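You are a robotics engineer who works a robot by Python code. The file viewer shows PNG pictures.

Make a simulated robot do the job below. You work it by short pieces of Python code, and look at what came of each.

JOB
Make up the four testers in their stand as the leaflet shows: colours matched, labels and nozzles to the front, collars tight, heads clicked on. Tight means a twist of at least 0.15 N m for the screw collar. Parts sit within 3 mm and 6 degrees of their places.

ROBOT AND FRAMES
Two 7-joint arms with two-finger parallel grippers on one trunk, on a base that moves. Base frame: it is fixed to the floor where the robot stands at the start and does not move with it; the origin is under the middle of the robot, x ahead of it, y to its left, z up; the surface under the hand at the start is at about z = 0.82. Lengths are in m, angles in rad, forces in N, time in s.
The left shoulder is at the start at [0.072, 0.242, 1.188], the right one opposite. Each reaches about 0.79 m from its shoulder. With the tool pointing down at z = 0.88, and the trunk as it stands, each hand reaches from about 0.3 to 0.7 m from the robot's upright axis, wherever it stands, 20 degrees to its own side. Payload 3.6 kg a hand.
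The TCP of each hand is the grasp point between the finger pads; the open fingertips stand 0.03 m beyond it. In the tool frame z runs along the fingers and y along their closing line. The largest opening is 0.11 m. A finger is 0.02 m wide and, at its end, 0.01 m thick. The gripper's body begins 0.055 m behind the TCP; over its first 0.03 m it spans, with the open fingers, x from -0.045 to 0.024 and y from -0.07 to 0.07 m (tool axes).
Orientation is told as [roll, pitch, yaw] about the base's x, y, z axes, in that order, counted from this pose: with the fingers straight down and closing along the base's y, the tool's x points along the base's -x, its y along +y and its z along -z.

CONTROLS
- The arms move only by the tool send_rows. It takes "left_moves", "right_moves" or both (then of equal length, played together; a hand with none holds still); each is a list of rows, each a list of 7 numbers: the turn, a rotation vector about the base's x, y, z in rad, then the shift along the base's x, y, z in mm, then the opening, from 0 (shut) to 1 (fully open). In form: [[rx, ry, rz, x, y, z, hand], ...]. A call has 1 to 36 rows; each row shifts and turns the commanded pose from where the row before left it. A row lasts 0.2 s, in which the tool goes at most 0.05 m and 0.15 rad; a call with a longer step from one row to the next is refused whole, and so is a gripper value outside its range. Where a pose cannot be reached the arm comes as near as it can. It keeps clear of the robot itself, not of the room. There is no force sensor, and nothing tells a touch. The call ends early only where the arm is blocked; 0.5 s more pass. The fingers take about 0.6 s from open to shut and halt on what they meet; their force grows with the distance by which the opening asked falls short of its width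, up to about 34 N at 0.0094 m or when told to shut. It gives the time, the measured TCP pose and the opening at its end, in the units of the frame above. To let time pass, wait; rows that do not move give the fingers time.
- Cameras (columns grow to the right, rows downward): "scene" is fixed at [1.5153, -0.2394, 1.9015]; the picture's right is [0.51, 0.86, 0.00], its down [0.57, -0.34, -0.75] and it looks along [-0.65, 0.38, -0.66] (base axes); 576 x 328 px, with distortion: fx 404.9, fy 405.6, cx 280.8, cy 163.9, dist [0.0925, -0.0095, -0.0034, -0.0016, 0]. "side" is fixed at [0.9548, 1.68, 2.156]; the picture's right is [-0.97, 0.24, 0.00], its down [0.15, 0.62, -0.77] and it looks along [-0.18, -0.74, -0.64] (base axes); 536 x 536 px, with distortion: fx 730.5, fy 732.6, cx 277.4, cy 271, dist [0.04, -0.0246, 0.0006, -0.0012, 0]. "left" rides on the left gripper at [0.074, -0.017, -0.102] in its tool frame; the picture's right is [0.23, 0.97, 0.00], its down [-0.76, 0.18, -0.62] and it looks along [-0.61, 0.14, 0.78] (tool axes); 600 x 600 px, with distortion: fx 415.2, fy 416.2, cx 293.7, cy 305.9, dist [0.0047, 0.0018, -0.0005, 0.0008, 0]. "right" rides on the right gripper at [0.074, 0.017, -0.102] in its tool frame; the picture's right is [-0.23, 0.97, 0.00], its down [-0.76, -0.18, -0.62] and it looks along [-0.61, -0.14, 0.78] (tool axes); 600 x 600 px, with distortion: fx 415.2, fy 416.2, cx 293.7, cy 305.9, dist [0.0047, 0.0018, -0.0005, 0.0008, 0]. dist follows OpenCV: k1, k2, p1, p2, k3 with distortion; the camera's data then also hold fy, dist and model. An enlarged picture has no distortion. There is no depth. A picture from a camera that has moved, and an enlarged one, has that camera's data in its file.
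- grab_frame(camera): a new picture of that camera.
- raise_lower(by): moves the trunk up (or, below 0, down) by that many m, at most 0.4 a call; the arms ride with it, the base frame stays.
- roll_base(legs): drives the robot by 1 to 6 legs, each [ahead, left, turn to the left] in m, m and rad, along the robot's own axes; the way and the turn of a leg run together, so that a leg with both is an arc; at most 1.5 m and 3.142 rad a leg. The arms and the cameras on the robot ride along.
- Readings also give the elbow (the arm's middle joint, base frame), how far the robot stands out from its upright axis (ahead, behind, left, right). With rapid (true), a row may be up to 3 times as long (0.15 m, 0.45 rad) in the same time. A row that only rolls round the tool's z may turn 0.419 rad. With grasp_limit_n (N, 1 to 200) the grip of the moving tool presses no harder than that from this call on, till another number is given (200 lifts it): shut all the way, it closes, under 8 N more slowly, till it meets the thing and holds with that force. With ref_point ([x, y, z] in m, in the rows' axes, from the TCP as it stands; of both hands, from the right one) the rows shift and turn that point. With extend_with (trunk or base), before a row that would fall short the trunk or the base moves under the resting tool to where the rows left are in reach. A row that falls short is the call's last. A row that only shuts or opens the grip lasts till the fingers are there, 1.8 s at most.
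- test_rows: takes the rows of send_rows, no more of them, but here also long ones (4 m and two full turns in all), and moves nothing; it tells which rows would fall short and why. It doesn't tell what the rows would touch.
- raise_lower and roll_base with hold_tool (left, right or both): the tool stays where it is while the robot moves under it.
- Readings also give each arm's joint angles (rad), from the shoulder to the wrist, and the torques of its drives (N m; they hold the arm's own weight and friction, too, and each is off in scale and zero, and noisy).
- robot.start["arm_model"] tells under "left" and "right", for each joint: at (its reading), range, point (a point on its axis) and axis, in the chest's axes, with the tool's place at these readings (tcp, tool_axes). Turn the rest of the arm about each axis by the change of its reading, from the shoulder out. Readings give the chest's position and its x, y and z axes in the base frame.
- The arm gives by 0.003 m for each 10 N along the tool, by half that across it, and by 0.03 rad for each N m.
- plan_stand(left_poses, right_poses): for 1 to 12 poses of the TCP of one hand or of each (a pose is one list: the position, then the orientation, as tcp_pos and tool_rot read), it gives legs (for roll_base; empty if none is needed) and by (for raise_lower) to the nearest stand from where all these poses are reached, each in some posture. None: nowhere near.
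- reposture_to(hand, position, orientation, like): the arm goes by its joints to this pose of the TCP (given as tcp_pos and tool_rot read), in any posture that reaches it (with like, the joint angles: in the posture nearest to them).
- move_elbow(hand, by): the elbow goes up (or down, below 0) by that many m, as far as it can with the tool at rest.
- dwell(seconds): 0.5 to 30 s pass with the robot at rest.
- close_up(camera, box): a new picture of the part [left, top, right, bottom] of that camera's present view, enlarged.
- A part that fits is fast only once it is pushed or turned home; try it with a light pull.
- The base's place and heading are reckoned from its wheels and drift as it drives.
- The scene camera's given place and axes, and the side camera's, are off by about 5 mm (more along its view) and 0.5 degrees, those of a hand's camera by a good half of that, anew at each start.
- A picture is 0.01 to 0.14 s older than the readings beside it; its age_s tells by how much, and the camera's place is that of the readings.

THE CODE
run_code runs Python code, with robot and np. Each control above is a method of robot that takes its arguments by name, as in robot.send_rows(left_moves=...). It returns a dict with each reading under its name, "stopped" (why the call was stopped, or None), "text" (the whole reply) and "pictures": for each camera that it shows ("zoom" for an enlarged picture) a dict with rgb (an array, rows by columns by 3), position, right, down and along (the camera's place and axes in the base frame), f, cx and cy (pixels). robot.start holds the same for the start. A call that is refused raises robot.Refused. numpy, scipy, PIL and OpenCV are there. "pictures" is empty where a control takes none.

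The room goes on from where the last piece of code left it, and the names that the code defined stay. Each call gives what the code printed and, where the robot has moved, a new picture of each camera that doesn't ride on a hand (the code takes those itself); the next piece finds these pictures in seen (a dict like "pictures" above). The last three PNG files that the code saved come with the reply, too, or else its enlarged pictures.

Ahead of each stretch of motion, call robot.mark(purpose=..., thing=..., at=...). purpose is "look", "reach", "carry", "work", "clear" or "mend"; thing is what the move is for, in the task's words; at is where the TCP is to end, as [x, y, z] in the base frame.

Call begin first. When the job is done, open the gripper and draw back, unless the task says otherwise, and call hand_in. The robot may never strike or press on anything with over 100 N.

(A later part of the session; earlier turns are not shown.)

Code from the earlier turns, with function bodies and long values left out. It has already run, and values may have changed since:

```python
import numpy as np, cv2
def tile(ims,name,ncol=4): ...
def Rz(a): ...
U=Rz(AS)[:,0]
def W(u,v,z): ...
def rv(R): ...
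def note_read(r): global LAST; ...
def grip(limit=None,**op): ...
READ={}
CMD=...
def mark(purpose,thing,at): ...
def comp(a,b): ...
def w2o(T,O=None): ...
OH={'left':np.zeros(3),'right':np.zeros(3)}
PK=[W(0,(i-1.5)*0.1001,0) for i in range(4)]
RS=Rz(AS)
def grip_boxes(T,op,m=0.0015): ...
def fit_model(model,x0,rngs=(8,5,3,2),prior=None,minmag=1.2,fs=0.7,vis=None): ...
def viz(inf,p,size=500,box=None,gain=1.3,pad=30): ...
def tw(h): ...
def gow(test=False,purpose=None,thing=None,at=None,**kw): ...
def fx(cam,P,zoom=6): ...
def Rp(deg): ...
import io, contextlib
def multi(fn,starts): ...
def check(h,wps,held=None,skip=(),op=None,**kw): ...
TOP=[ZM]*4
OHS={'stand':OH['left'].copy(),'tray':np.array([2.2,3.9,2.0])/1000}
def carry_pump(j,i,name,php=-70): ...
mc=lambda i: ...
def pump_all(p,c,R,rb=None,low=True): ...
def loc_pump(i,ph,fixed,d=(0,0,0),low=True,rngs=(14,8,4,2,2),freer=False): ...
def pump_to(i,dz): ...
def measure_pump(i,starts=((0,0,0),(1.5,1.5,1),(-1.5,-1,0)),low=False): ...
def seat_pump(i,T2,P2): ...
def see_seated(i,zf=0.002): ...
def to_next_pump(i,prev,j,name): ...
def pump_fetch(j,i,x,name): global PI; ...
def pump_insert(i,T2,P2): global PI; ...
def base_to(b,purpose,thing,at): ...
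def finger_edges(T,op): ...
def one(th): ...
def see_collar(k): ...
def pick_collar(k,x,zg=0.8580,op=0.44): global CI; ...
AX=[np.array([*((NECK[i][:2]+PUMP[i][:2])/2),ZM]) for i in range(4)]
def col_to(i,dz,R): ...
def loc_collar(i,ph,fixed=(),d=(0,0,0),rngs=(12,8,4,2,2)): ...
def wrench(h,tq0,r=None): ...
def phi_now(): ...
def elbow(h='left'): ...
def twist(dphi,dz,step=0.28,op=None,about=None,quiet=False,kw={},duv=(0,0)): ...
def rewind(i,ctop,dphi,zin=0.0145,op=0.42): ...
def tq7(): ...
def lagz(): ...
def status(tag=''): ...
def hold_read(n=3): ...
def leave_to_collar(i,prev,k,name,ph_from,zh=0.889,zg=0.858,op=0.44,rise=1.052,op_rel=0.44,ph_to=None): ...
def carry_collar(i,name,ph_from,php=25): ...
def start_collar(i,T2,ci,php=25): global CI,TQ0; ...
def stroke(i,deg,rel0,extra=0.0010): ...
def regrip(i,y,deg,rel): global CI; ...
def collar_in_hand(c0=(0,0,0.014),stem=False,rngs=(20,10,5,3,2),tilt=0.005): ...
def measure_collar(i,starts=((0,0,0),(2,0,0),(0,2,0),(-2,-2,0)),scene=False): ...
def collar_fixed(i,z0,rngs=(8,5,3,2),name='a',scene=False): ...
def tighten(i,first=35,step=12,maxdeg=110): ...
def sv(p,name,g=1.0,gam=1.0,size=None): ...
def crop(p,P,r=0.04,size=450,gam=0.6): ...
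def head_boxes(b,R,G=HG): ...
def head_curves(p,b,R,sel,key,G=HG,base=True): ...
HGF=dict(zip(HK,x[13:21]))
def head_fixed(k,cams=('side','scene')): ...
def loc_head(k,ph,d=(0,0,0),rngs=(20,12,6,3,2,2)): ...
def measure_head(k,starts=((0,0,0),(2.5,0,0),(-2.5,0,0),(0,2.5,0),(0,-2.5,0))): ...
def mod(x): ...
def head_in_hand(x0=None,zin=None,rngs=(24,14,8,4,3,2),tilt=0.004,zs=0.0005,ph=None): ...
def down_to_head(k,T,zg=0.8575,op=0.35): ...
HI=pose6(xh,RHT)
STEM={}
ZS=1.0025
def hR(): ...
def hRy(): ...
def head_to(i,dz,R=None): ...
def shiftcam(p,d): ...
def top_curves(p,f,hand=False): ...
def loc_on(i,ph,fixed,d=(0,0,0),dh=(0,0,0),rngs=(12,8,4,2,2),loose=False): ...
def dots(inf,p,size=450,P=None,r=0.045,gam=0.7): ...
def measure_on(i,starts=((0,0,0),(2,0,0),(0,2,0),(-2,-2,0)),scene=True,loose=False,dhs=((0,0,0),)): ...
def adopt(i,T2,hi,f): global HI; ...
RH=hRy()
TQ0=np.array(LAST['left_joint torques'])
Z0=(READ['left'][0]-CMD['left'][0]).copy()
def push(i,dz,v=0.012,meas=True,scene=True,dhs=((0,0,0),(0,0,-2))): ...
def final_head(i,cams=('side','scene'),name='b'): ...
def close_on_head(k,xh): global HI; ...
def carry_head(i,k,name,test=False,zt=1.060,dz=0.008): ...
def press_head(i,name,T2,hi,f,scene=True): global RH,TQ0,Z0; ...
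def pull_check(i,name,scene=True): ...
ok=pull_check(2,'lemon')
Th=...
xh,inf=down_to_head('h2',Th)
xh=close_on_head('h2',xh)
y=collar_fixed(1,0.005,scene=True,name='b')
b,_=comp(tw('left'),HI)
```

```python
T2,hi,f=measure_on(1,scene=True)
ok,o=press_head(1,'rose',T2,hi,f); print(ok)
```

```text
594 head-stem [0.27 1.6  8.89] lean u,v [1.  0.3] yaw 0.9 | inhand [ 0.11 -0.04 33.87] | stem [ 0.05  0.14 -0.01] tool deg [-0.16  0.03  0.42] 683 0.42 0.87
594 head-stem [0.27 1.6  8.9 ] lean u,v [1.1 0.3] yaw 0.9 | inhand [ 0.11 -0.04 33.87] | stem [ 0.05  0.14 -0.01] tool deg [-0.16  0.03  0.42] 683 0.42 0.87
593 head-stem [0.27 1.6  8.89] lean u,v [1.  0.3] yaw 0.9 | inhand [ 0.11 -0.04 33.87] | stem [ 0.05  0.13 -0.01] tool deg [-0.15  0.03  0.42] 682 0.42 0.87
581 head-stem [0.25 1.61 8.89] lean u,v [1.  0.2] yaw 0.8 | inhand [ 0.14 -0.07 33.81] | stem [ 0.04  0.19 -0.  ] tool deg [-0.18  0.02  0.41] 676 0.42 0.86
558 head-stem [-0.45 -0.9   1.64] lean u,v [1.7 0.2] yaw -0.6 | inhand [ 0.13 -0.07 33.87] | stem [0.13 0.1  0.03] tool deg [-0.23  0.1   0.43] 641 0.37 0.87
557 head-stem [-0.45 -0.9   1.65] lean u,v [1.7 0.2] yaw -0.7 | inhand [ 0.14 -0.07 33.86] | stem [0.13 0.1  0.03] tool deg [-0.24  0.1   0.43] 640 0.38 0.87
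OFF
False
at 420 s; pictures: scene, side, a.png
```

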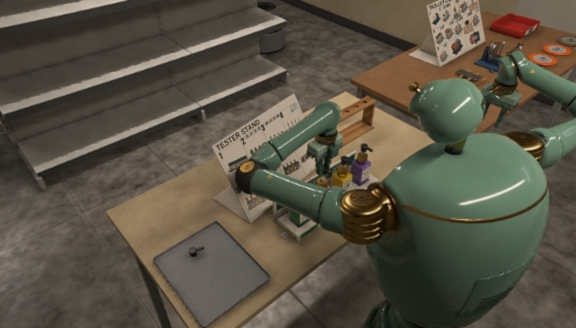

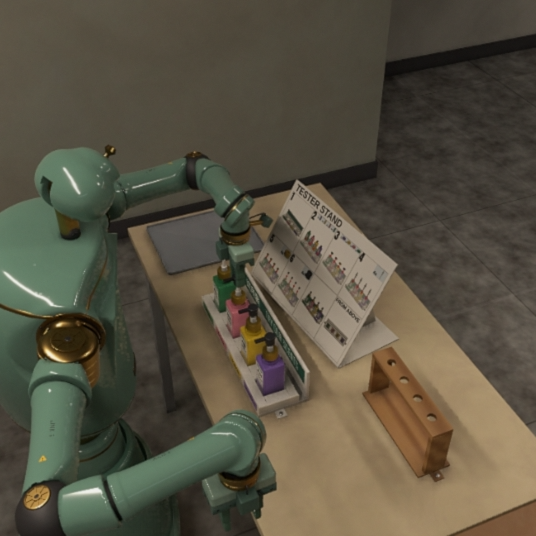

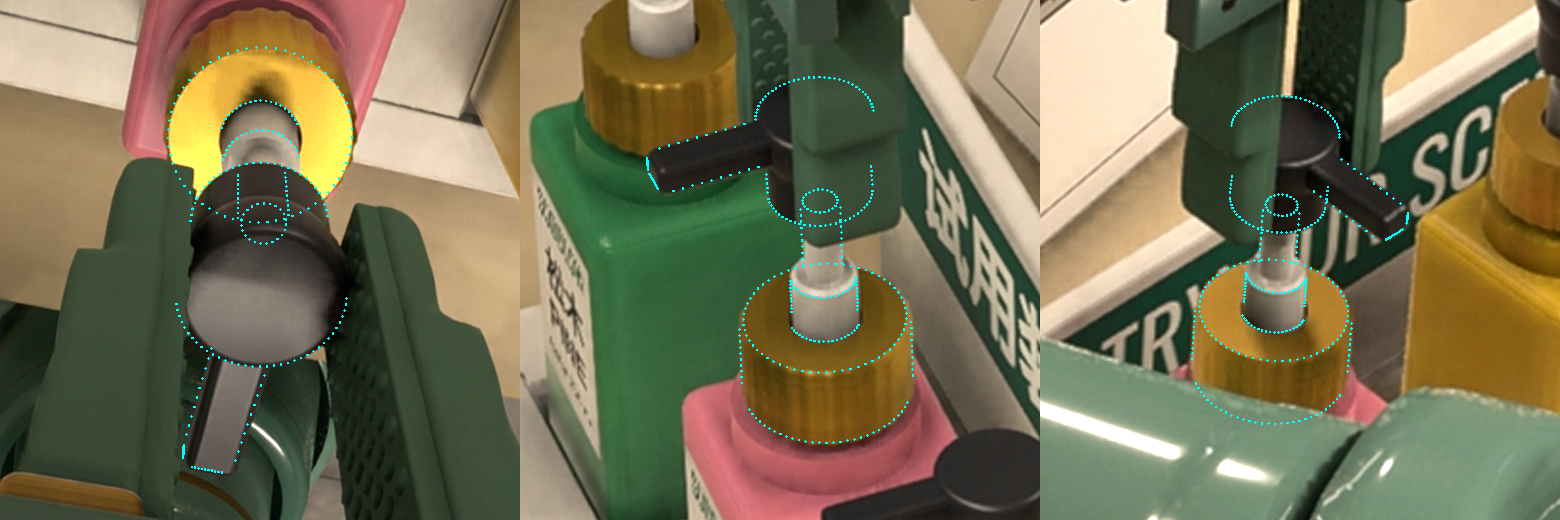

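```python
def stroke_head(i,name,o,scene=True,g=0.75):
    global Z0,TQ0
    T2,hi,f=o; b,_=comp(T2,hi); e=(b-f)*[1,1,0]; adopt(i,(T2[0]-(1-g)*e,T2[1]),hi,f)
    Z0=(READ['left'][0]-CMD['left'][0]).copy(); OHS['stand']=OH['left'].copy(); TQ0=np.array(LAST['left_joint torques'])
    mark('work','press the head onto the %s tester'%name,w2o((head_to(i,-0.011,RH)[0],np.eye(3)))[0])
    r=gow(test=None,v=0.016,quiet=True,blend=0.0003,left=[(*head_to(i,0.0008,RH),0,0.004),(*head_to(i,-0.021,RH),0)])
    e=(READ['left'][0]-CMD['left'][0]-Z0)*1000; print('give mm',np.round(e,1),'exerted',wrench('left',TQ0),r['stopped'])
    o=measure_on(i,((0,0,e[2]),(0,0,e[2]+1)),scene=scene,loose=True); b,_=comp(o[0],o[1])
    return abs(b[2]-o[2][2]+0.0114)<0.0007,o
ok,o=stroke_head(1,'rose',o); print(ok)
```

```text
give mm [-0.7 -0.1 10.5] exerted (array([  1.1,   0.8, -22.8]), array([ 0.52,  0.1 , -0.08])) None
484 head-stem [ -0.71  -0.24 -11.13] lean u,v [1.8 0.1] yaw 0.1 | inhand [ 0.17 -0.11 33.84] | stem [-0.14  0.28 -0.39] tool deg [-0.09  0.38  0.4 ] 570 0.3 0.85
484 head-stem [ -0.71  -0.24 -11.13] lean u,v [1.8 0.1] yaw 0.1 | inhand [ 0.17 -0.1  33.84] | stem [-0.14  0.28 -0.38] tool deg [-0.09  0.38  0.4 ] 570 0.3 0.85
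True
at 422 s; pictures: scene, side, a.png
```

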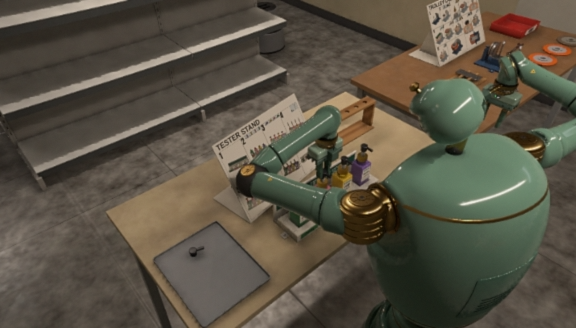

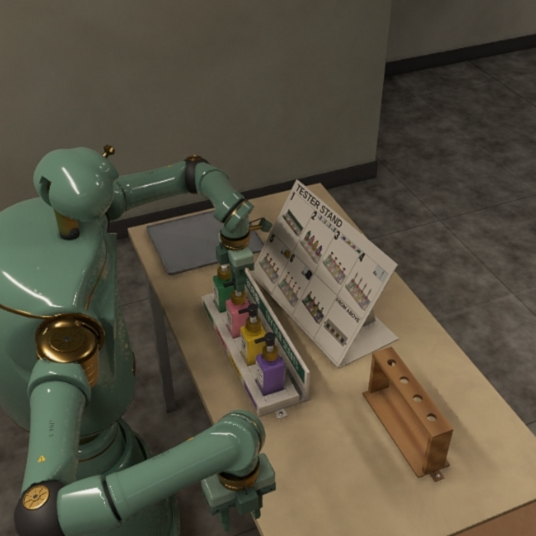

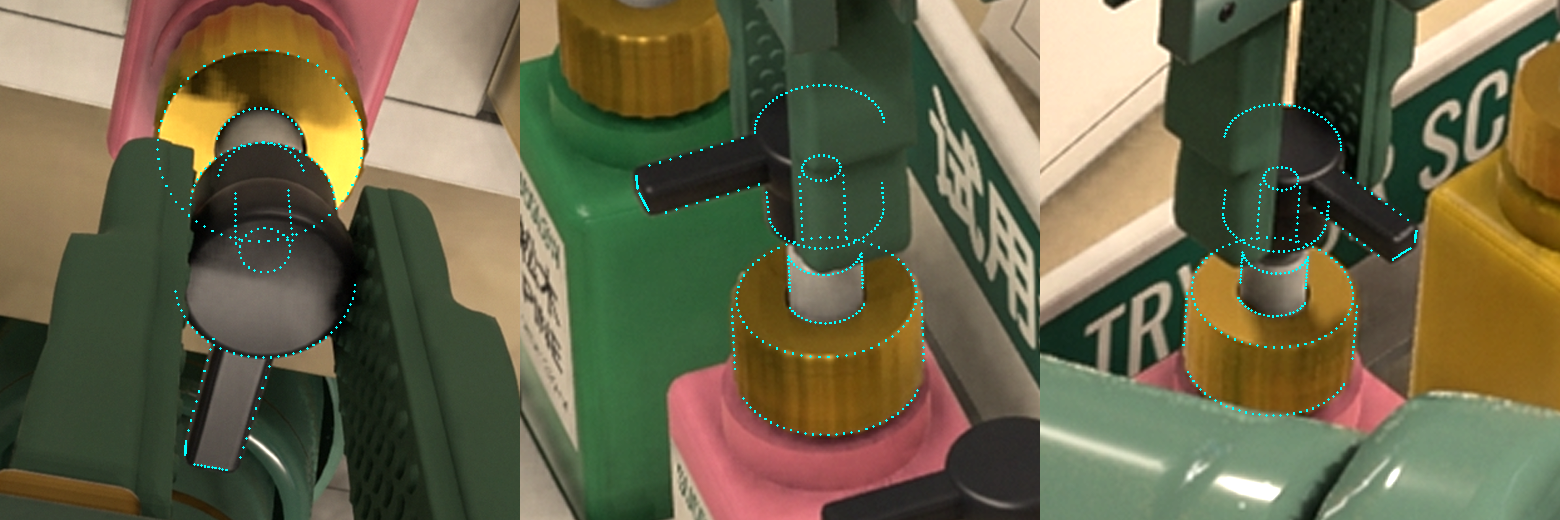

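```python
ok=pull_check(1,'rose'); print(ok)
if ok:
    head_fixed('h1')
    r=leave_to_collar(1,'head of the rose tester','h1','fourth head',-180,zh=0.892,zg=0.8575,op=0.35,rise=1.062,op_rel=0.35); status()
    Th=measure_head('h1'); tile(final_head(1),'b',2)
```

```text
aim -8.0 give mm [ 0.3 -0.9 -0.7] exerted (array([-0.3,  0.2, -0. ]), array([ 0.08, -0.02, -0.03])) open 0.0231 None
476 head-stem [ -0.53  -0.41 -10.99] lean u,v [1.2 0.3] yaw -0.2 | inhand [ 0.17 -0.08 33.83] | stem [ 0.56 -0.54  1.8 ] tool deg [-0.2  -0.13  0.41] 567 0.32 0.84
476 head-stem [ -0.53  -0.41 -10.99] lean u,v [1.2 0.3] yaw -0.2 | inhand [ 0.17 -0.08 33.83] | stem [ 0.56 -0.54  1.8 ] tool deg [-0.2  -0.13  0.41] 567 0.32 0.84
aim -12.0 give mm [-0.   0.   1.2] exerted (array([ 0.3,  1.2, -3.1]), array([-0.13, -0.02, -0.06])) open 0.0231 None
485 head-stem [ -0.49  -0.32 -10.99] lean u,v [1.2 0.2] yaw 0.3 | inhand [ 0.14 -0.06 33.87] | stem [ 0.45  0.09 -0.13] tool deg [-0.07 -0.01  0.46] 571 0.29 0.85
485 head-stem [ -0.49  -0.32 -10.99] lean u,v [1.2 0.2] yaw 0.3 | inhand [ 0.14 -0.06 33.87] | stem [ 0.45  0.09 -0.12] tool deg [-0.07 -0.01  0.46] 571 0.29 0.85
True
h1 moved since start [ 0.17 -0.19  0.  ] 0.0 116 1.0
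left read [0.6934 0.3899 1.0248] -cmd mm [ 3.5  0.4 -1.1] rot [-0.006  0.004 -0.004] open 0.0381 q [ 1.53  0.63 -1.26  2.08  2.37 -2.3  -0.64] tq [11.08, -0.14, 5.42, 0.11, -0.07, -0.19, -0.06]
t 424.7 stopped None
clear mm left {'b0': (29, 11)}
TEST 19 rows: every row is in reach
left read [ 0.6684 -0.0631  0.8917] -cmd mm [ 5.8  1.6 -1.9] rot [-0.005 -0.003 -0.001] open 0.0381 q [ 1.13  1.37 -1.2   1.34  1.98 -1.61 -1.23] tq [7.31, 4.67, 5.48, -0.34, -0.13, -0.15, -0.06]
t 429.0 stopped None
 phi -110 tq7 -0.06 lag -0.001 q7 -1.234 err [ 5.8  1.6 -1.9] open 0.0381 elbow [ 0.151 -0.514  1.15 ] None
96 deg [-0.04 -0.05 -0.16] tool-head [ 2.5  -0.37 66.62] head in tool [ 0.46  2.55 66.62] 106 0.26 0.91
96 deg [-0.04 -0.05 -0.16] tool-head [ 2.5  -0.37 66.62] head in tool [ 0.46  2.55 66.62] 106 0.25 0.91
36 deg [ 0.01 -0.09 12.43] tool-head [ 2.38 -1.09 69.73] head in tool [-0.77  2.61 69.73] 62 0.82 0.58
96 deg [-0.04 -0.05 -0.16] tool-head [ 2.5  -0.37 66.62] head in tool [ 0.46  2.55 66.62] 106 0.26 0.91
96 deg [-0.04 -0.05 -0.16] tool-head [ 2.5  -0.37 66.62] head in tool [ 0.46  2.55 66.62] 106 0.25 0.91
h1 moved since start [0.01 0.1  0.  ] -0.03 107 0.88
1 stem [-0.07  0.32 -0.01] head on stem [ -0.22  -0.23 -11.24] nozzle yaw 0.5 555 0.88
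at 429 s; pictures: scene, side, a.png, b.png
```

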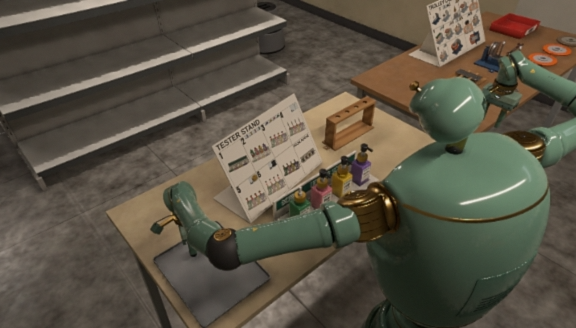

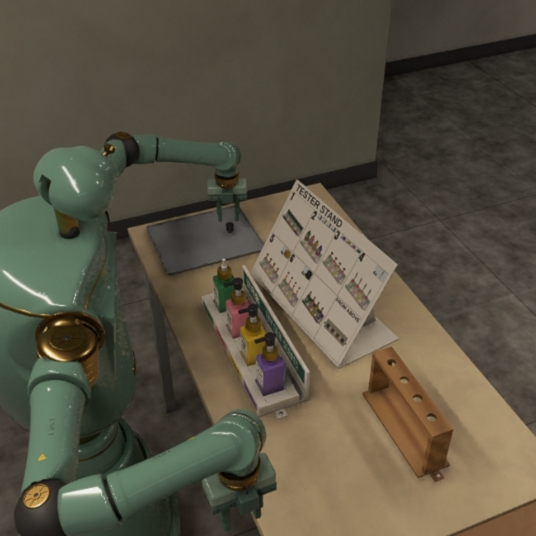

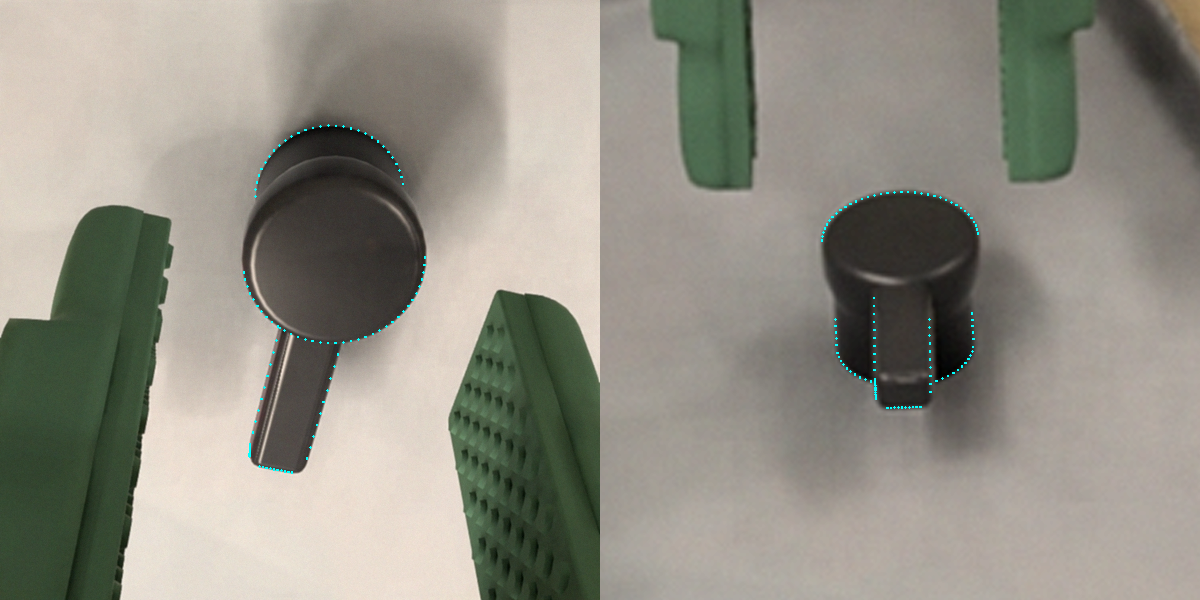

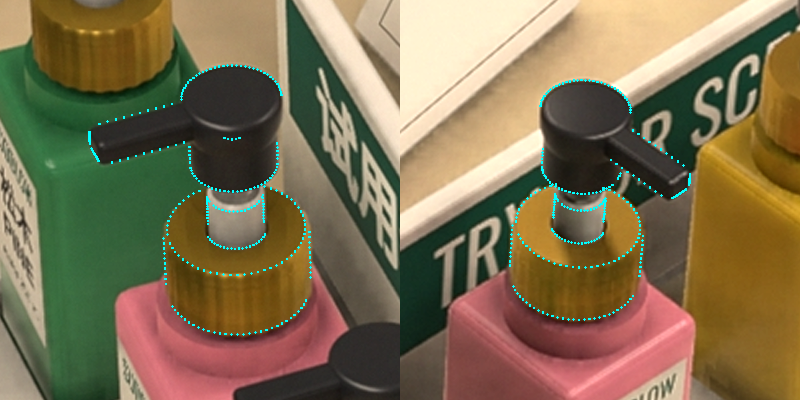

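```python
xh,inf=down_to_head('h1',Th)
assert inf['inl']>0.75 and np.hypot(xh[0],xh[1])<0.004
xh=close_on_head('h1',xh)
y=collar_fixed(0,0.005,scene=False,name='b'); STEM[0]=np.array([y[3],y[4],ZS])
```

```text
true-read [-0.4  1.4 -1.3] OH [ 4.5  3.2 -2.3]
left read [ 0.664  -0.0651  0.8591] -cmd mm [ 3.   0.3 -0.7] rot [-0.005 -0.003 -0.001] open 0.0381 q [ 1.07  1.32 -1.21  1.26  1.94 -1.51 -1.3 ] tq [8.02, 5.83, 5.24, -0.01, -0.06, -0.18, 0.03]
t 430.4 stopped None
head in hand [-1.37 -0.09 33.4 ] deg [-0.1  -0.06 -0.13] z by reading 34.3 105 0.15 0.86
left read [ 0.6644 -0.065   0.859 ] -cmd mm [ 3.4  0.4 -0.8] rot [-0.005 -0.003 -0.001] open 0.0234 q [ 1.07  1.32 -1.21  1.27  1.94 -1.52 -1.3 ] tq [8.31, 5.6, 5.39, -0.38, 0.02, -0.24, -0.08]
t 431.1 stopped None
head in hand [-1.48 -0.12 32.83] deg [ 0.01 -0.06  0.19] z by reading 33.1 60 0.22 0.78
   collar top [-0.33  0.04  4.77] pump lifted 0.16 REL 4.61 191 0.84
at 431 s; pictures: scene, side, a.png, b.png
```

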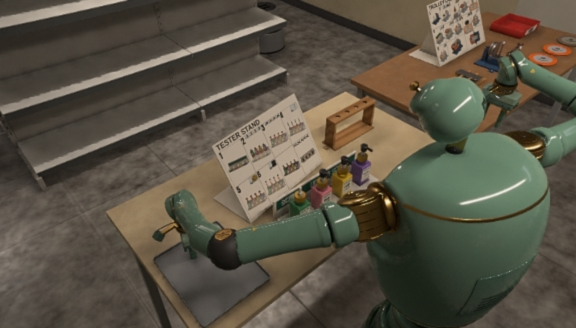

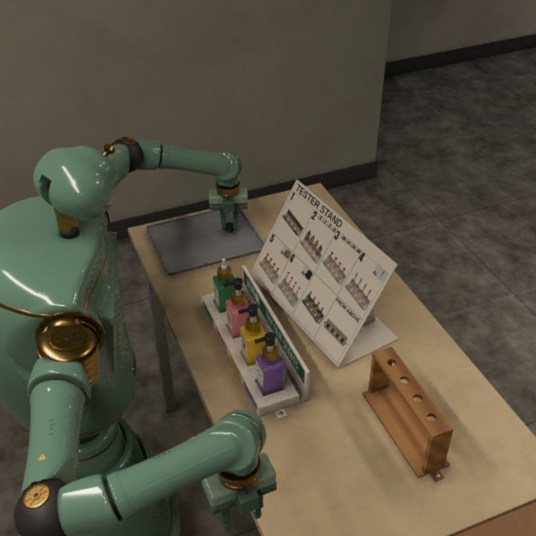

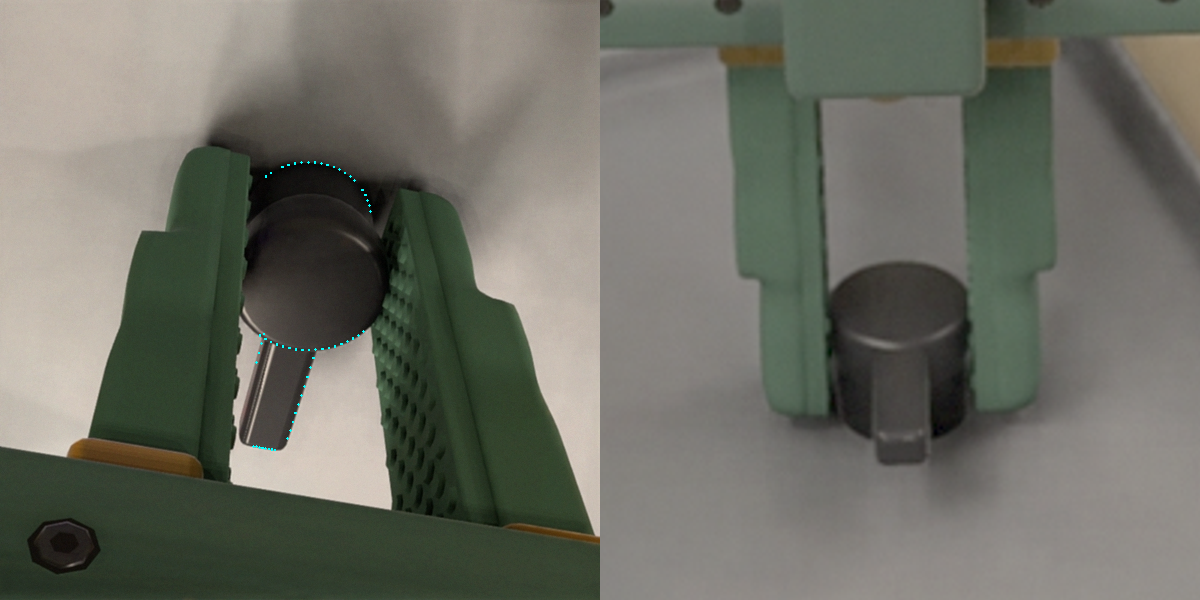

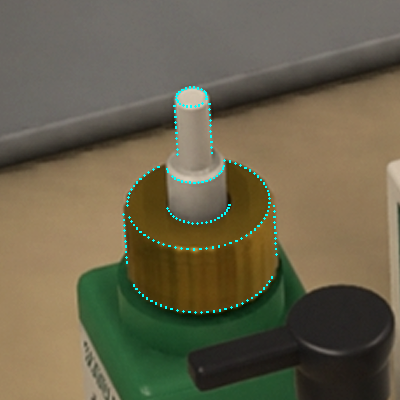

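```python
r=carry_head(0,'h1','fourth head onto the pine tester',dz=0.009); status()
b,_=comp(tw('left'),HI); tile([crop(fx('scene',b),b,0.05,500)],'b',1)
T2,hi,f=measure_on(0,scene=False)
```

```text
clear mm left {}
TEST 16 rows: every row is in reach
left read [0.7166 0.2931 1.0439] -cmd mm [ 5.   1.3 -2. ] rot [-0.004  0.002  0.001] open 0.0234 q [ 1.53  0.97 -1.18  2.24  2.48 -2.31 -0.79] tq [9.43, 0.5, 5.32, -0.15, -0.11, -0.19, 0.02]
t 434.7 stopped None
 phi -180 tq7 0.02 lag 0.001 q7 -0.789 err [ 5.   1.3 -2. ] open 0.0234 elbow [ 0.049 -0.43   1.158] None
400 head-stem [ 2.59 -0.91  7.97] lean u,v [0.9 0.3] yaw -1.0 | inhand [-1.75 -0.07 33.33] | stem [-0.04 -0.11  0.01] tool deg [-0.38 -0.09  0.01] 471 0.37 0.85
400 head-stem [ 2.59 -0.91  7.97] lean u,v [0.9 0.3] yaw -1.0 | inhand [-1.75 -0.07 33.33] | stem [-0.04 -0.11  0.01] tool deg [-0.38 -0.09  0.01] 471 0.37 0.85
400 head-stem [ 2.58 -0.9   8.  ] lean u,v [0.9 0.3] yaw -1.0 | inhand [-1.73 -0.06 33.3 ] | stem [-0.04 -0.11  0.02] tool deg [-0.38 -0.09  0.01] 471 0.37 0.85
402 head-stem [ 2.55 -0.89  8.04] lean u,v [1.  0.4] yaw -1.1 | inhand [-1.7  -0.06 33.23] | stem [-0.05 -0.1   0.04] tool deg [-0.38 -0.09  0.01] 473 0.37 0.85
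at 435 s; pictures: scene, side, b.png, a.png
```

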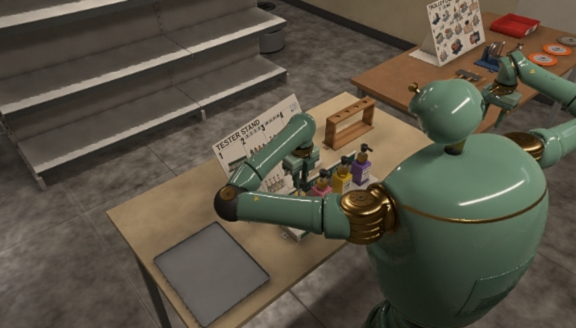

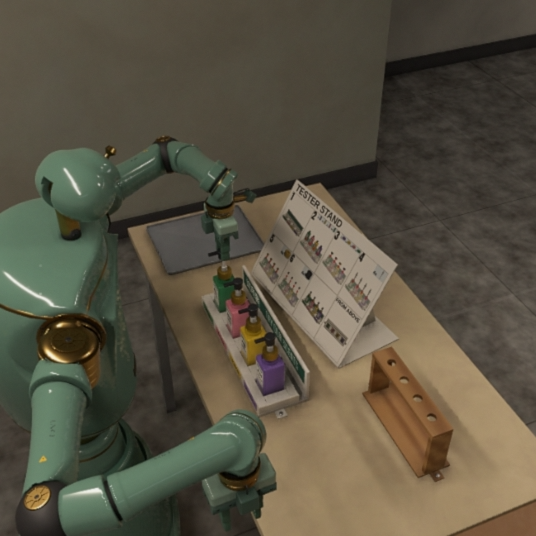

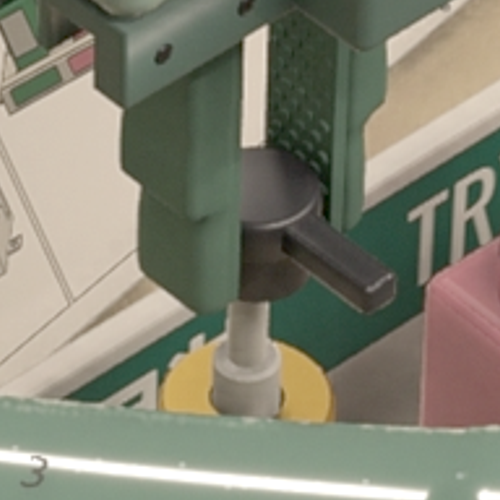

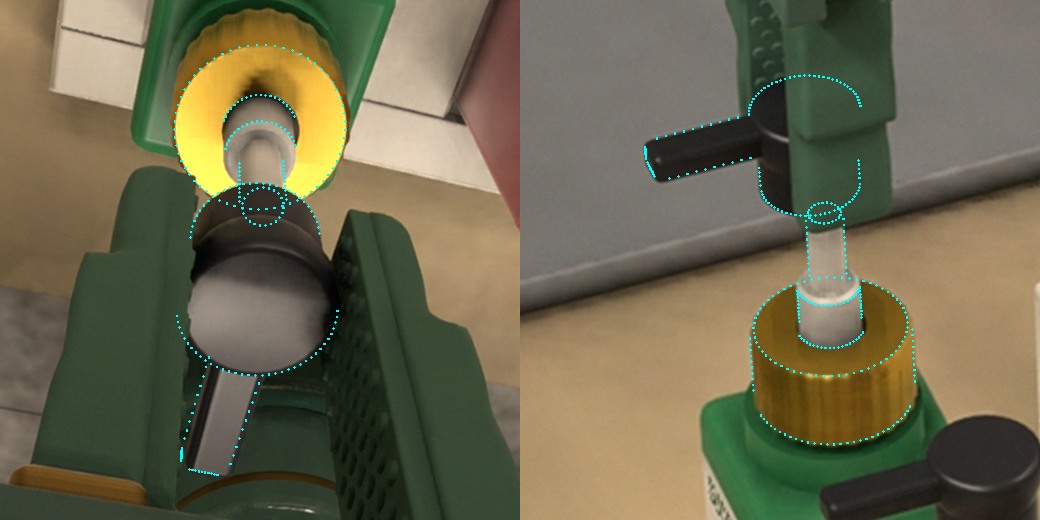

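```python
T2,hi,f=measure_on(0,scene=True); b,_=comp(T2,hi); e=(b-f)*[1,1,0]
adopt(0,(T2[0]-0.3*e,T2[1]),hi,f); RH=hRy(); print(np.round(np.degrees(rv(RH@tw('left')[1].T)),2))
gow(test=None,v=0.02,quiet=True,left=[(*head_to(0,0.0018,RH),0)])
o=measure_on(0,((0,0,0),(1,1,0),(-1,0,0)),scene=True); b,_=comp(o[0],o[1]); ok=False
if np.linalg.norm((b-o[2])[:2])<0.0015:
    ok,o=stroke_head(0,'pine',o)
print(ok)
```

```text
556 head-stem [ 2.75 -0.91  7.96] lean u,v [0.8 0.4] yaw 0.1 | inhand [-1.76 -0.04 33.26] | stem [ 0.05 -0.18  0.06] tool deg [-0.35  0.01 -0.03] 662 0.38 0.84
550 head-stem [ 2.77 -0.93  7.89] lean u,v [0.6 0.2] yaw 0.2 | inhand [-1.85 -0.06 33.45] | stem [ 0.06 -0.11  0.03] tool deg [-0.38 -0.01 -0.02] 663 0.4 0.83
550 head-stem [ 2.75 -0.92  7.91] lean u,v [0.7 0.3] yaw 0.2 | inhand [-1.81 -0.05 33.39] | stem [ 0.05 -0.14  0.02] tool deg [-0.37 -0.   -0.03] 663 0.38 0.83
552 head-stem [ 2.77 -0.94  7.9 ] lean u,v [0.6 0.2] yaw 0.3 | inhand [-1.85 -0.05 33.46] | stem [ 0.04 -0.15  0.02] tool deg [-0.36 -0.   -0.03] 665 0.39 0.83
[ 0.    0.   -0.11]
549 head-stem [ 0.54 -0.73  2.65] lean u,v [0.7 0.3] yaw 0.4 | inhand [-1.89 -0.01 33.57] | stem [-0.11 -0.06 -0.06] tool deg [-0.32  0.    0.22] 654 0.34 0.84
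544 head-stem [ 0.53 -0.73  2.67] lean u,v [0.8 0.3] yaw 0.4 | inhand [-1.86 -0.02 33.51] | stem [-0.12 -0.06 -0.04] tool deg [-0.33 -0.    0.21] 656 0.34 0.83
550 head-stem [ 0.5  -0.73  2.73] lean u,v [1.  0.4] yaw 0.3 | inhand [-1.81 -0.02 33.39] | stem [-0.12 -0.06 -0.02] tool deg [-0.33 -0.    0.21] 655 0.34 0.84
give mm [-0.9  0.3  8.3] exerted (array([  1. ,  -2.2, -21. ]), array([0.1 , 0.18, 0.05])) None
500 head-stem [ -0.26  -0.39 -11.2 ] lean u,v [1.  0.2] yaw -0.5 | inhand [-1.86 -0.03 33.51] | stem [-0.22  0.39 -0.21] tool deg [-0.2   0.1   0.39] 595 0.35 0.84
500 head-stem [ -0.26  -0.38 -11.19] lean u,v [1.  0.2] yaw -0.5 | inhand [-1.86 -0.03 33.51] | stem [-0.22  0.4  -0.21] tool deg [-0.2   0.11  0.39] 595 0.35 0.84
True
at 438 s; pictures: scene, side, a.png
```

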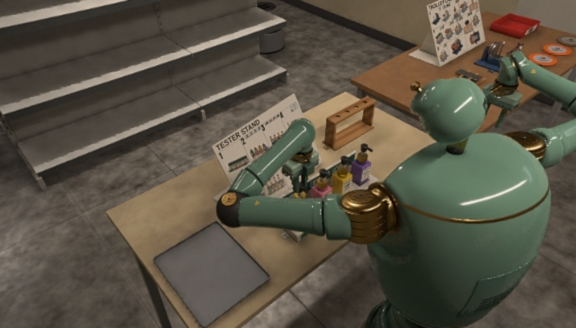

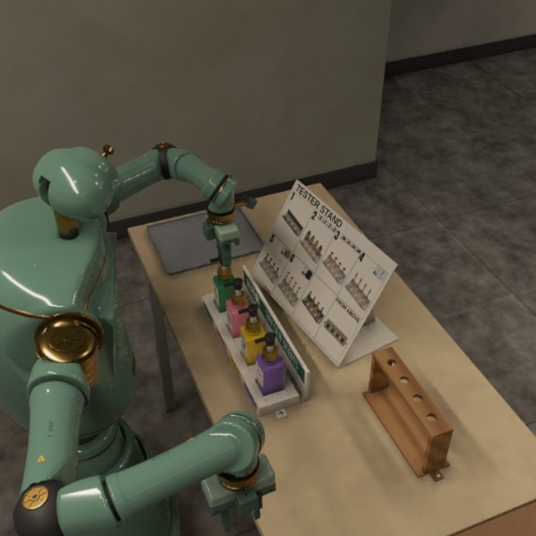

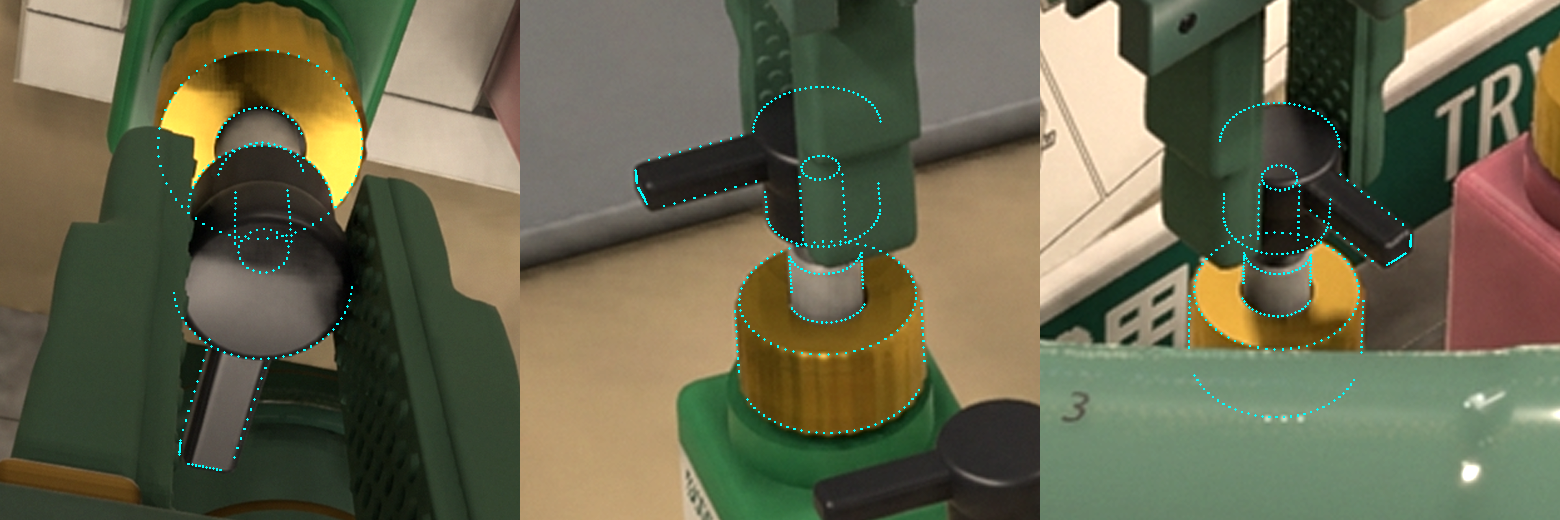

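```python
ok=pull_check(0,'pine'); print(ok)
if ok:
    T=tw('left'); end=W(0.02,-0.42,1.10); up=np.array([*T[0][:2],1.075])
    wl=[(up,T[1],0.35,0.15),(end,Rp(-135),0.8)]
    check('left',wl,skip=(0,),blend=0.015)
    mark('clear','head of the pine tester',w2o((end,np.eye(3)))[0]); grip(left=0.35)
    gow(purpose='clear',thing='the finished testers',at=end,blend=0.015,left=wl); status()
```

```text
aim -8.0 give mm [-2.3  0.2 -2.8] exerted (array([-0. , -1.9,  0.5]), array([ 0.28, -0.01, -0.05])) open 0.0234 None
521 head-stem [ -0.31  -0.21 -10.62] lean u,v [0.9 0.4] yaw -0.9 | inhand [-3.06  0.41 36.32] | stem [-1.22  0.42  1.65] tool deg [-0.22  0.05  0.34] 628 0.36 0.83
519 head-stem [ -0.3   -0.21 -10.62] lean u,v [0.9 0.4] yaw -0.9 | inhand [-3.06  0.41 36.32] | stem [-1.22  0.42  1.66] tool deg [-0.22  0.05  0.34] 625 0.36 0.83
NOT SURE
False
at 439 s; pictures: scene, side, a.png
```

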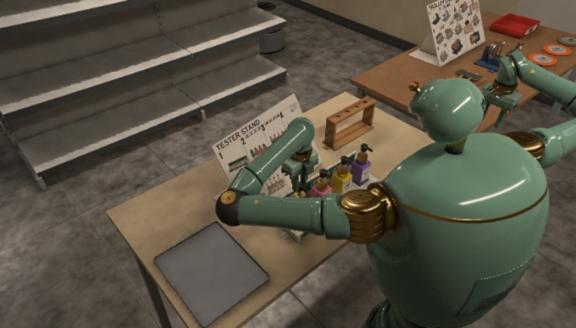

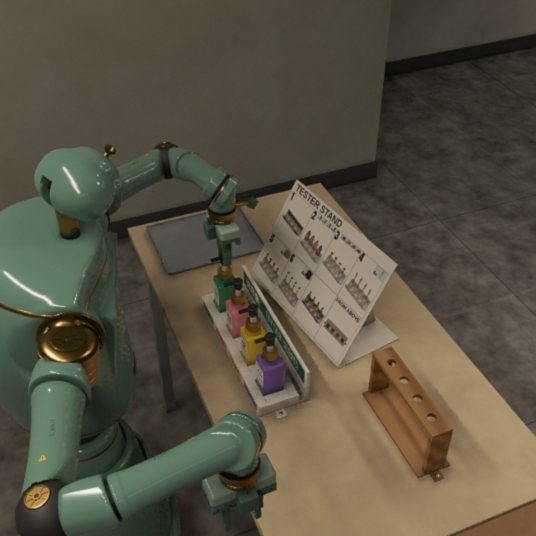

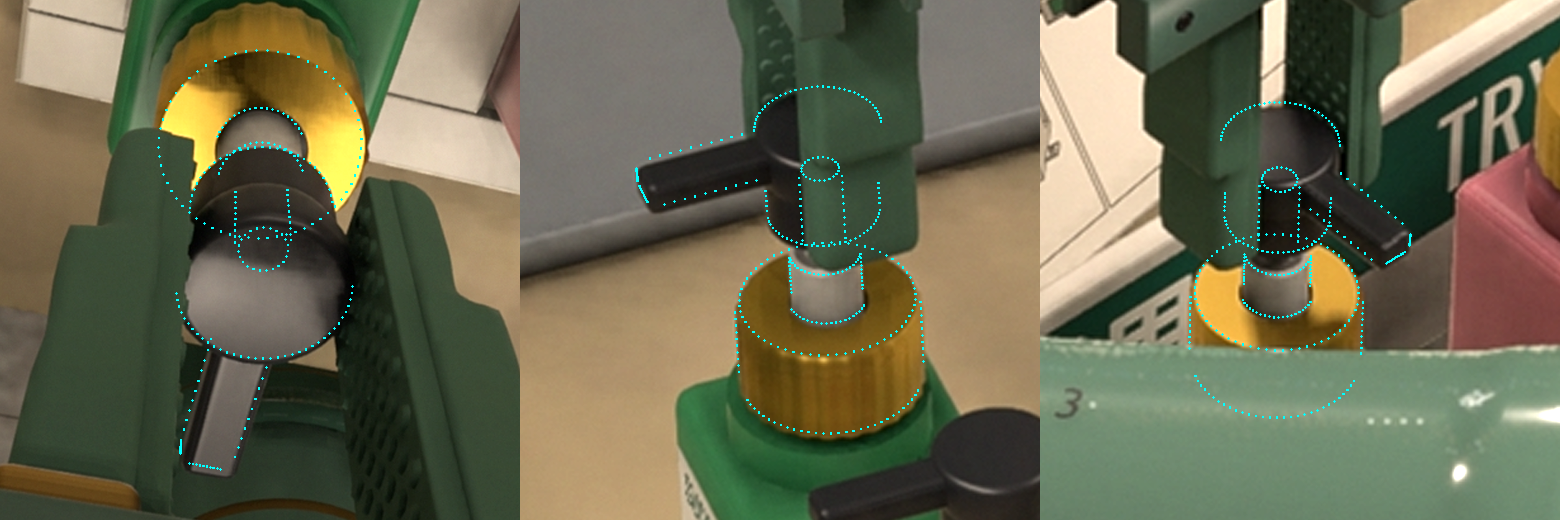

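```python
o=measure_on(0,((0,0,-2.5),(-1,0,-2),(-1,0,-1.5)),scene=True,loose=True)
tile(final_head(0),'b',2)
```

```text
520 head-stem [ -0.2   -0.23 -10.72] lean u,v [0.6 0.3] yaw -0.8 | inhand [-3.1   0.42 36.34] | stem [-1.22  0.41  1.68] tool deg [-0.21  0.05  0.34] 626 0.38 0.83
520 head-stem [ -0.2   -0.23 -10.72] lean u,v [0.6 0.4] yaw -0.8 | inhand [-3.1   0.42 36.33] | stem [-1.22  0.41  1.68] tool deg [-0.21  0.06  0.34] 627 0.37 0.83
515 head-stem [ -0.2   -0.23 -10.72] lean u,v [0.6 0.4] yaw -0.8 | inhand [-3.1   0.42 36.33] | stem [-1.22  0.41  1.68] tool deg [-0.21  0.06  0.34] 628 0.37 0.82
0 stem [-1.44  0.6   0.66] head on stem [ -0.19  -0.07 -11.02] nozzle yaw -0.3 393 0.86
at 439 s; pictures: a.png, b.png
```

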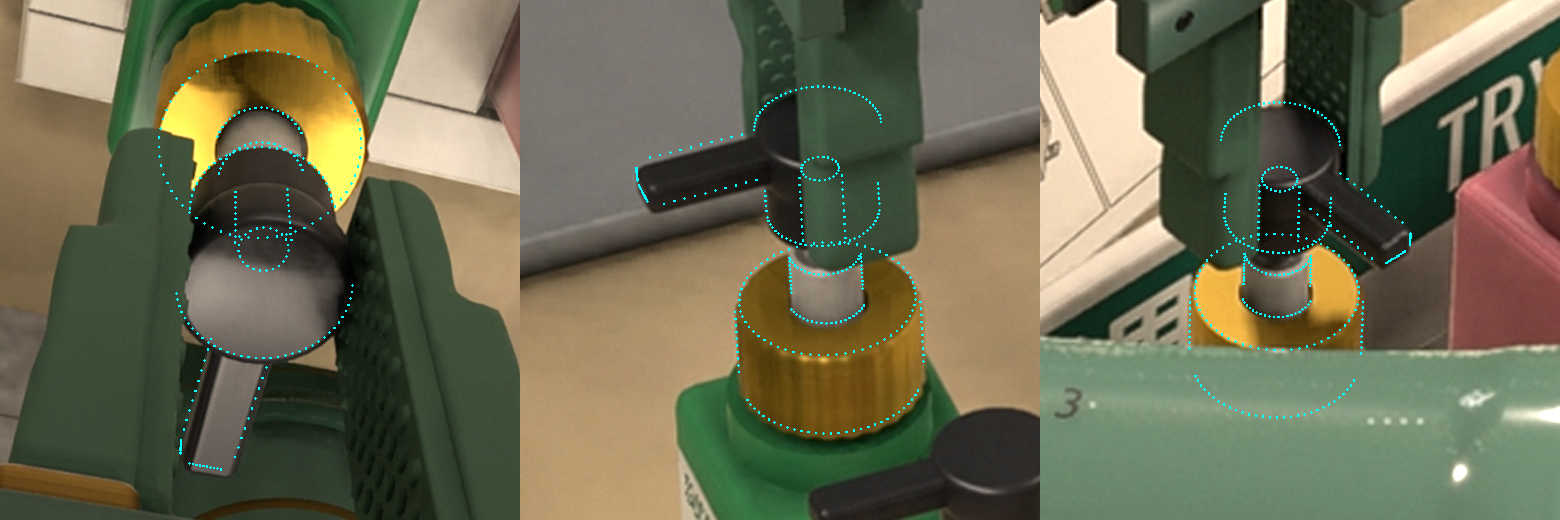

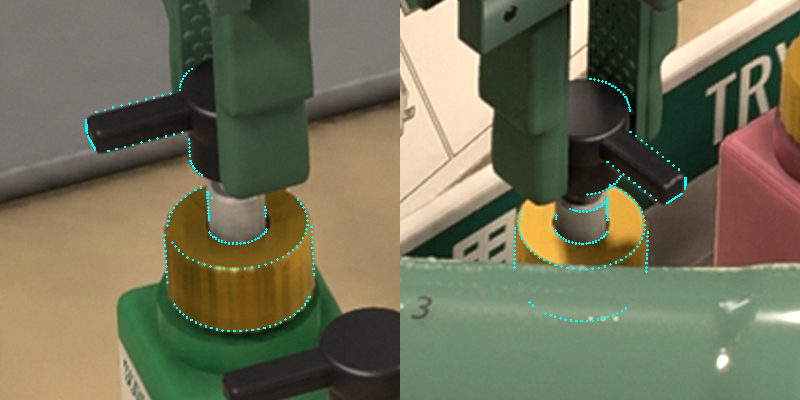

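```python
P,R=head_to(0,-0.0055,RH)
gow(test=None,v=0.015,quiet=True,left=[(P+0.0006*U,R,0)])
print(np.round((READ['left'][0]-CMD['left'][0]-Z0)*1000,1),wrench('left',TQ0))
def final_head(i,cams=('side','scene'),z0=0):
    f0=np.array([*AX[i][:2],ZS]); ps=[fx(c,f0-[0,0,0.012]) for c in cams]; gb=grip_boxes(tw('left'),LAST['left_opening'],0.002)
    def one(s):
        sel={}
        def mod(x):
            f=f0+x[:3]; b=f+x[3:6]+[0,0,-0.0112]; R=RS@Rz(x[6]); hb=head_boxes(b,R); out=[]
            for n,p in enumerate(ps):
                out+=[(p,C,o+gb) for C,o in head_curves(p,b,R,sel,n,HGF)]+[(p,C,o+gb+hb) for C,o in top_curves(p,f)]
            return out
        return fit_model(mod,np.array([0,0,s[0],0,0,s[1],0]),rngs=(8,5,3,2),prior=lambda x:x/np.array([.002,.002,.005,.0005,.0005,.005,.2]))
    with contextlib.redirect_stdout(io.StringIO()): x,inf=multi(one,[(z0,0),(z0+0.001,0),(z0-0.001,0),(0,z0)])
    print(i,'stem',np.round(RS.T@(f0+x[:3]-np.array([*PK[i][:2],ZS]))*1000,2),'head on stem',np.round(RS.T@(x[3:6]+[0,0,-0.0112])*1000,2),'nozzle yaw',round(np.degrees(x[6]),1),inf['n'],inf['inl'])
    return [viz(inf,p,400,pad=40,gain=1.6) for p in ps]
tile(final_head(0,z0=0.003),'b',2)
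xh,inf,ph=head_in_hand(np.r_[HI[0],0,0,0],zin=HI[0][2]); tile([viz(inf,ph,500,(0,0,600,600))],'a',1)
```

```text
[-2.3 -0.4 -2.3] (array([ 0. , -1.9,  1.5]), array([ 0.17, -0.11, -0.06]))
0 stem [-0.56  0.31  3.18] head on stem [ -0.06  -0.2  -11.05] nozzle yaw 0.1 397 0.84
head in hand [-1.95  0.04 33.62] deg [0.06 0.19 1.71] z by reading 33.4 57 0.4 0.72
at 439 s; pictures: scene, side, b.png, a.png
```

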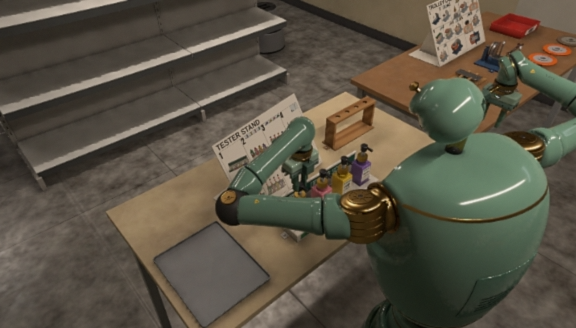

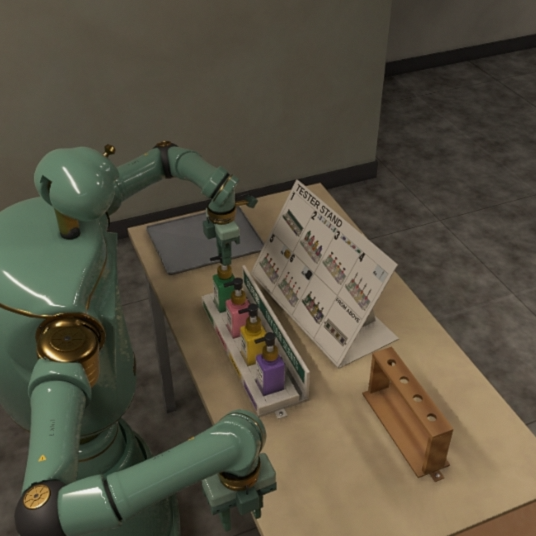

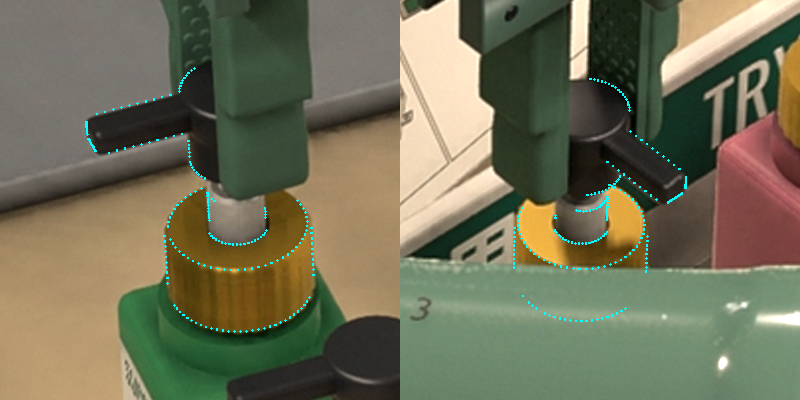

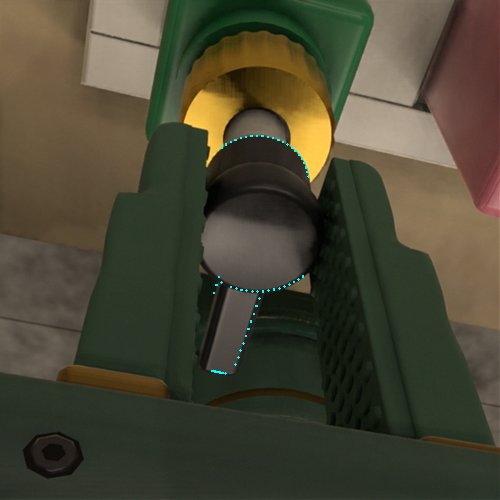

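```python
mark('carry','set the pine tester back down',w2o((head_to(0,-0.0105,RH)[0],np.eye(3)))[0])
P,R=head_to(0,-0.0108,RH); gow(test=None,v=0.015,quiet=True,left=[(P+0.0006*U,R,0)]); print(np.round((READ['left'][0]-CMD['left'][0]-Z0)*1000,1),wrench('left',TQ0))
buf=io.StringIO()
with contextlib.redirect_stdout(buf): ims=final_head(0)
print(buf.getvalue()); lift=float(buf.getvalue().split('[')[1].split(']')[0].split()[2]); TOP[0]=1.015
if lift<0.7:
    T=tw('left'); end=W(0.02,-0.42,1.10); up=np.array([*T[0][:2],1.075])
    wl=[(up,T[1],0.35,0.15),(end,Rp(-135),0.8)]
    check('left',wl,skip=(0,),blend=0.015)
    mark('clear','head of the pine tester',w2o((end,np.eye(3)))[0]); grip(left=0.35)
    gow(purpose='clear',thing='the finished testers',at=end,blend=0.015,left=wl); status()
    tile(sum([final_head(i) for i in range(4)],[]),'b',4)
```

```text
[-1.2 -0.5 -1. ] (array([ 0.9, -0.6, -3.4]), array([0.18, 0.18, 0.04]))
0 stem [-0.26  0.11  0.15] head on stem [  0.06  -0.22 -11.04] nozzle yaw -0.1 385 0.86

clear mm left {}
left read [0.7135 0.2931 1.0244] -cmd mm [ 3.8  0.9 -1.8] rot [-0.002  0.006  0.004] open 0.0382 q [ 1.43  0.96 -1.14  2.23  2.4  -2.3  -0.81] tq [9.29, 0.37, 5.15, -0.15, -0.03, -0.2, -0.02]
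t 440.3 stopped None
TEST 11 rows: every row is in reach
left read [0.7968 0.0352 1.1012] -cmd mm [3.4 0.6 0.1] rot [-0.006 -0.001  0.002] open 0.0878 q [ 1.58  1.79 -1.1   2.1   2.64 -2.35 -0.88] tq [3.08, 0.38, 5.12, -0.82, -0.05, -0.17, 0.03]
t 443.2 stopped None
 phi -135 tq7 0.03 lag 0.002 q7 -0.885 err [3.4 0.6 0.1] open 0.0878 elbow [ 0.264 -0.551  1.21 ] None
0 stem [-0.37  0.12 -0.1 ] head on stem [  0.07  -0.44 -11.17] nozzle yaw 0.3 544 0.9
1 stem [-0.08  0.32 -0.02] head on stem [ -0.21  -0.24 -11.24] nozzle yaw 0.4 555 0.88
2 stem [-0.05  0.54 -0.09] head on stem [  0.29  -0.3  -11.2 ] nozzle yaw 0.3 547 0.89
3 stem [-0.45  0.61 -0.16] head on stem [  0.32   0.39 -11.17] nozzle yaw 0.3 550 0.93
at 443 s; pictures: scene, side, b.png
```

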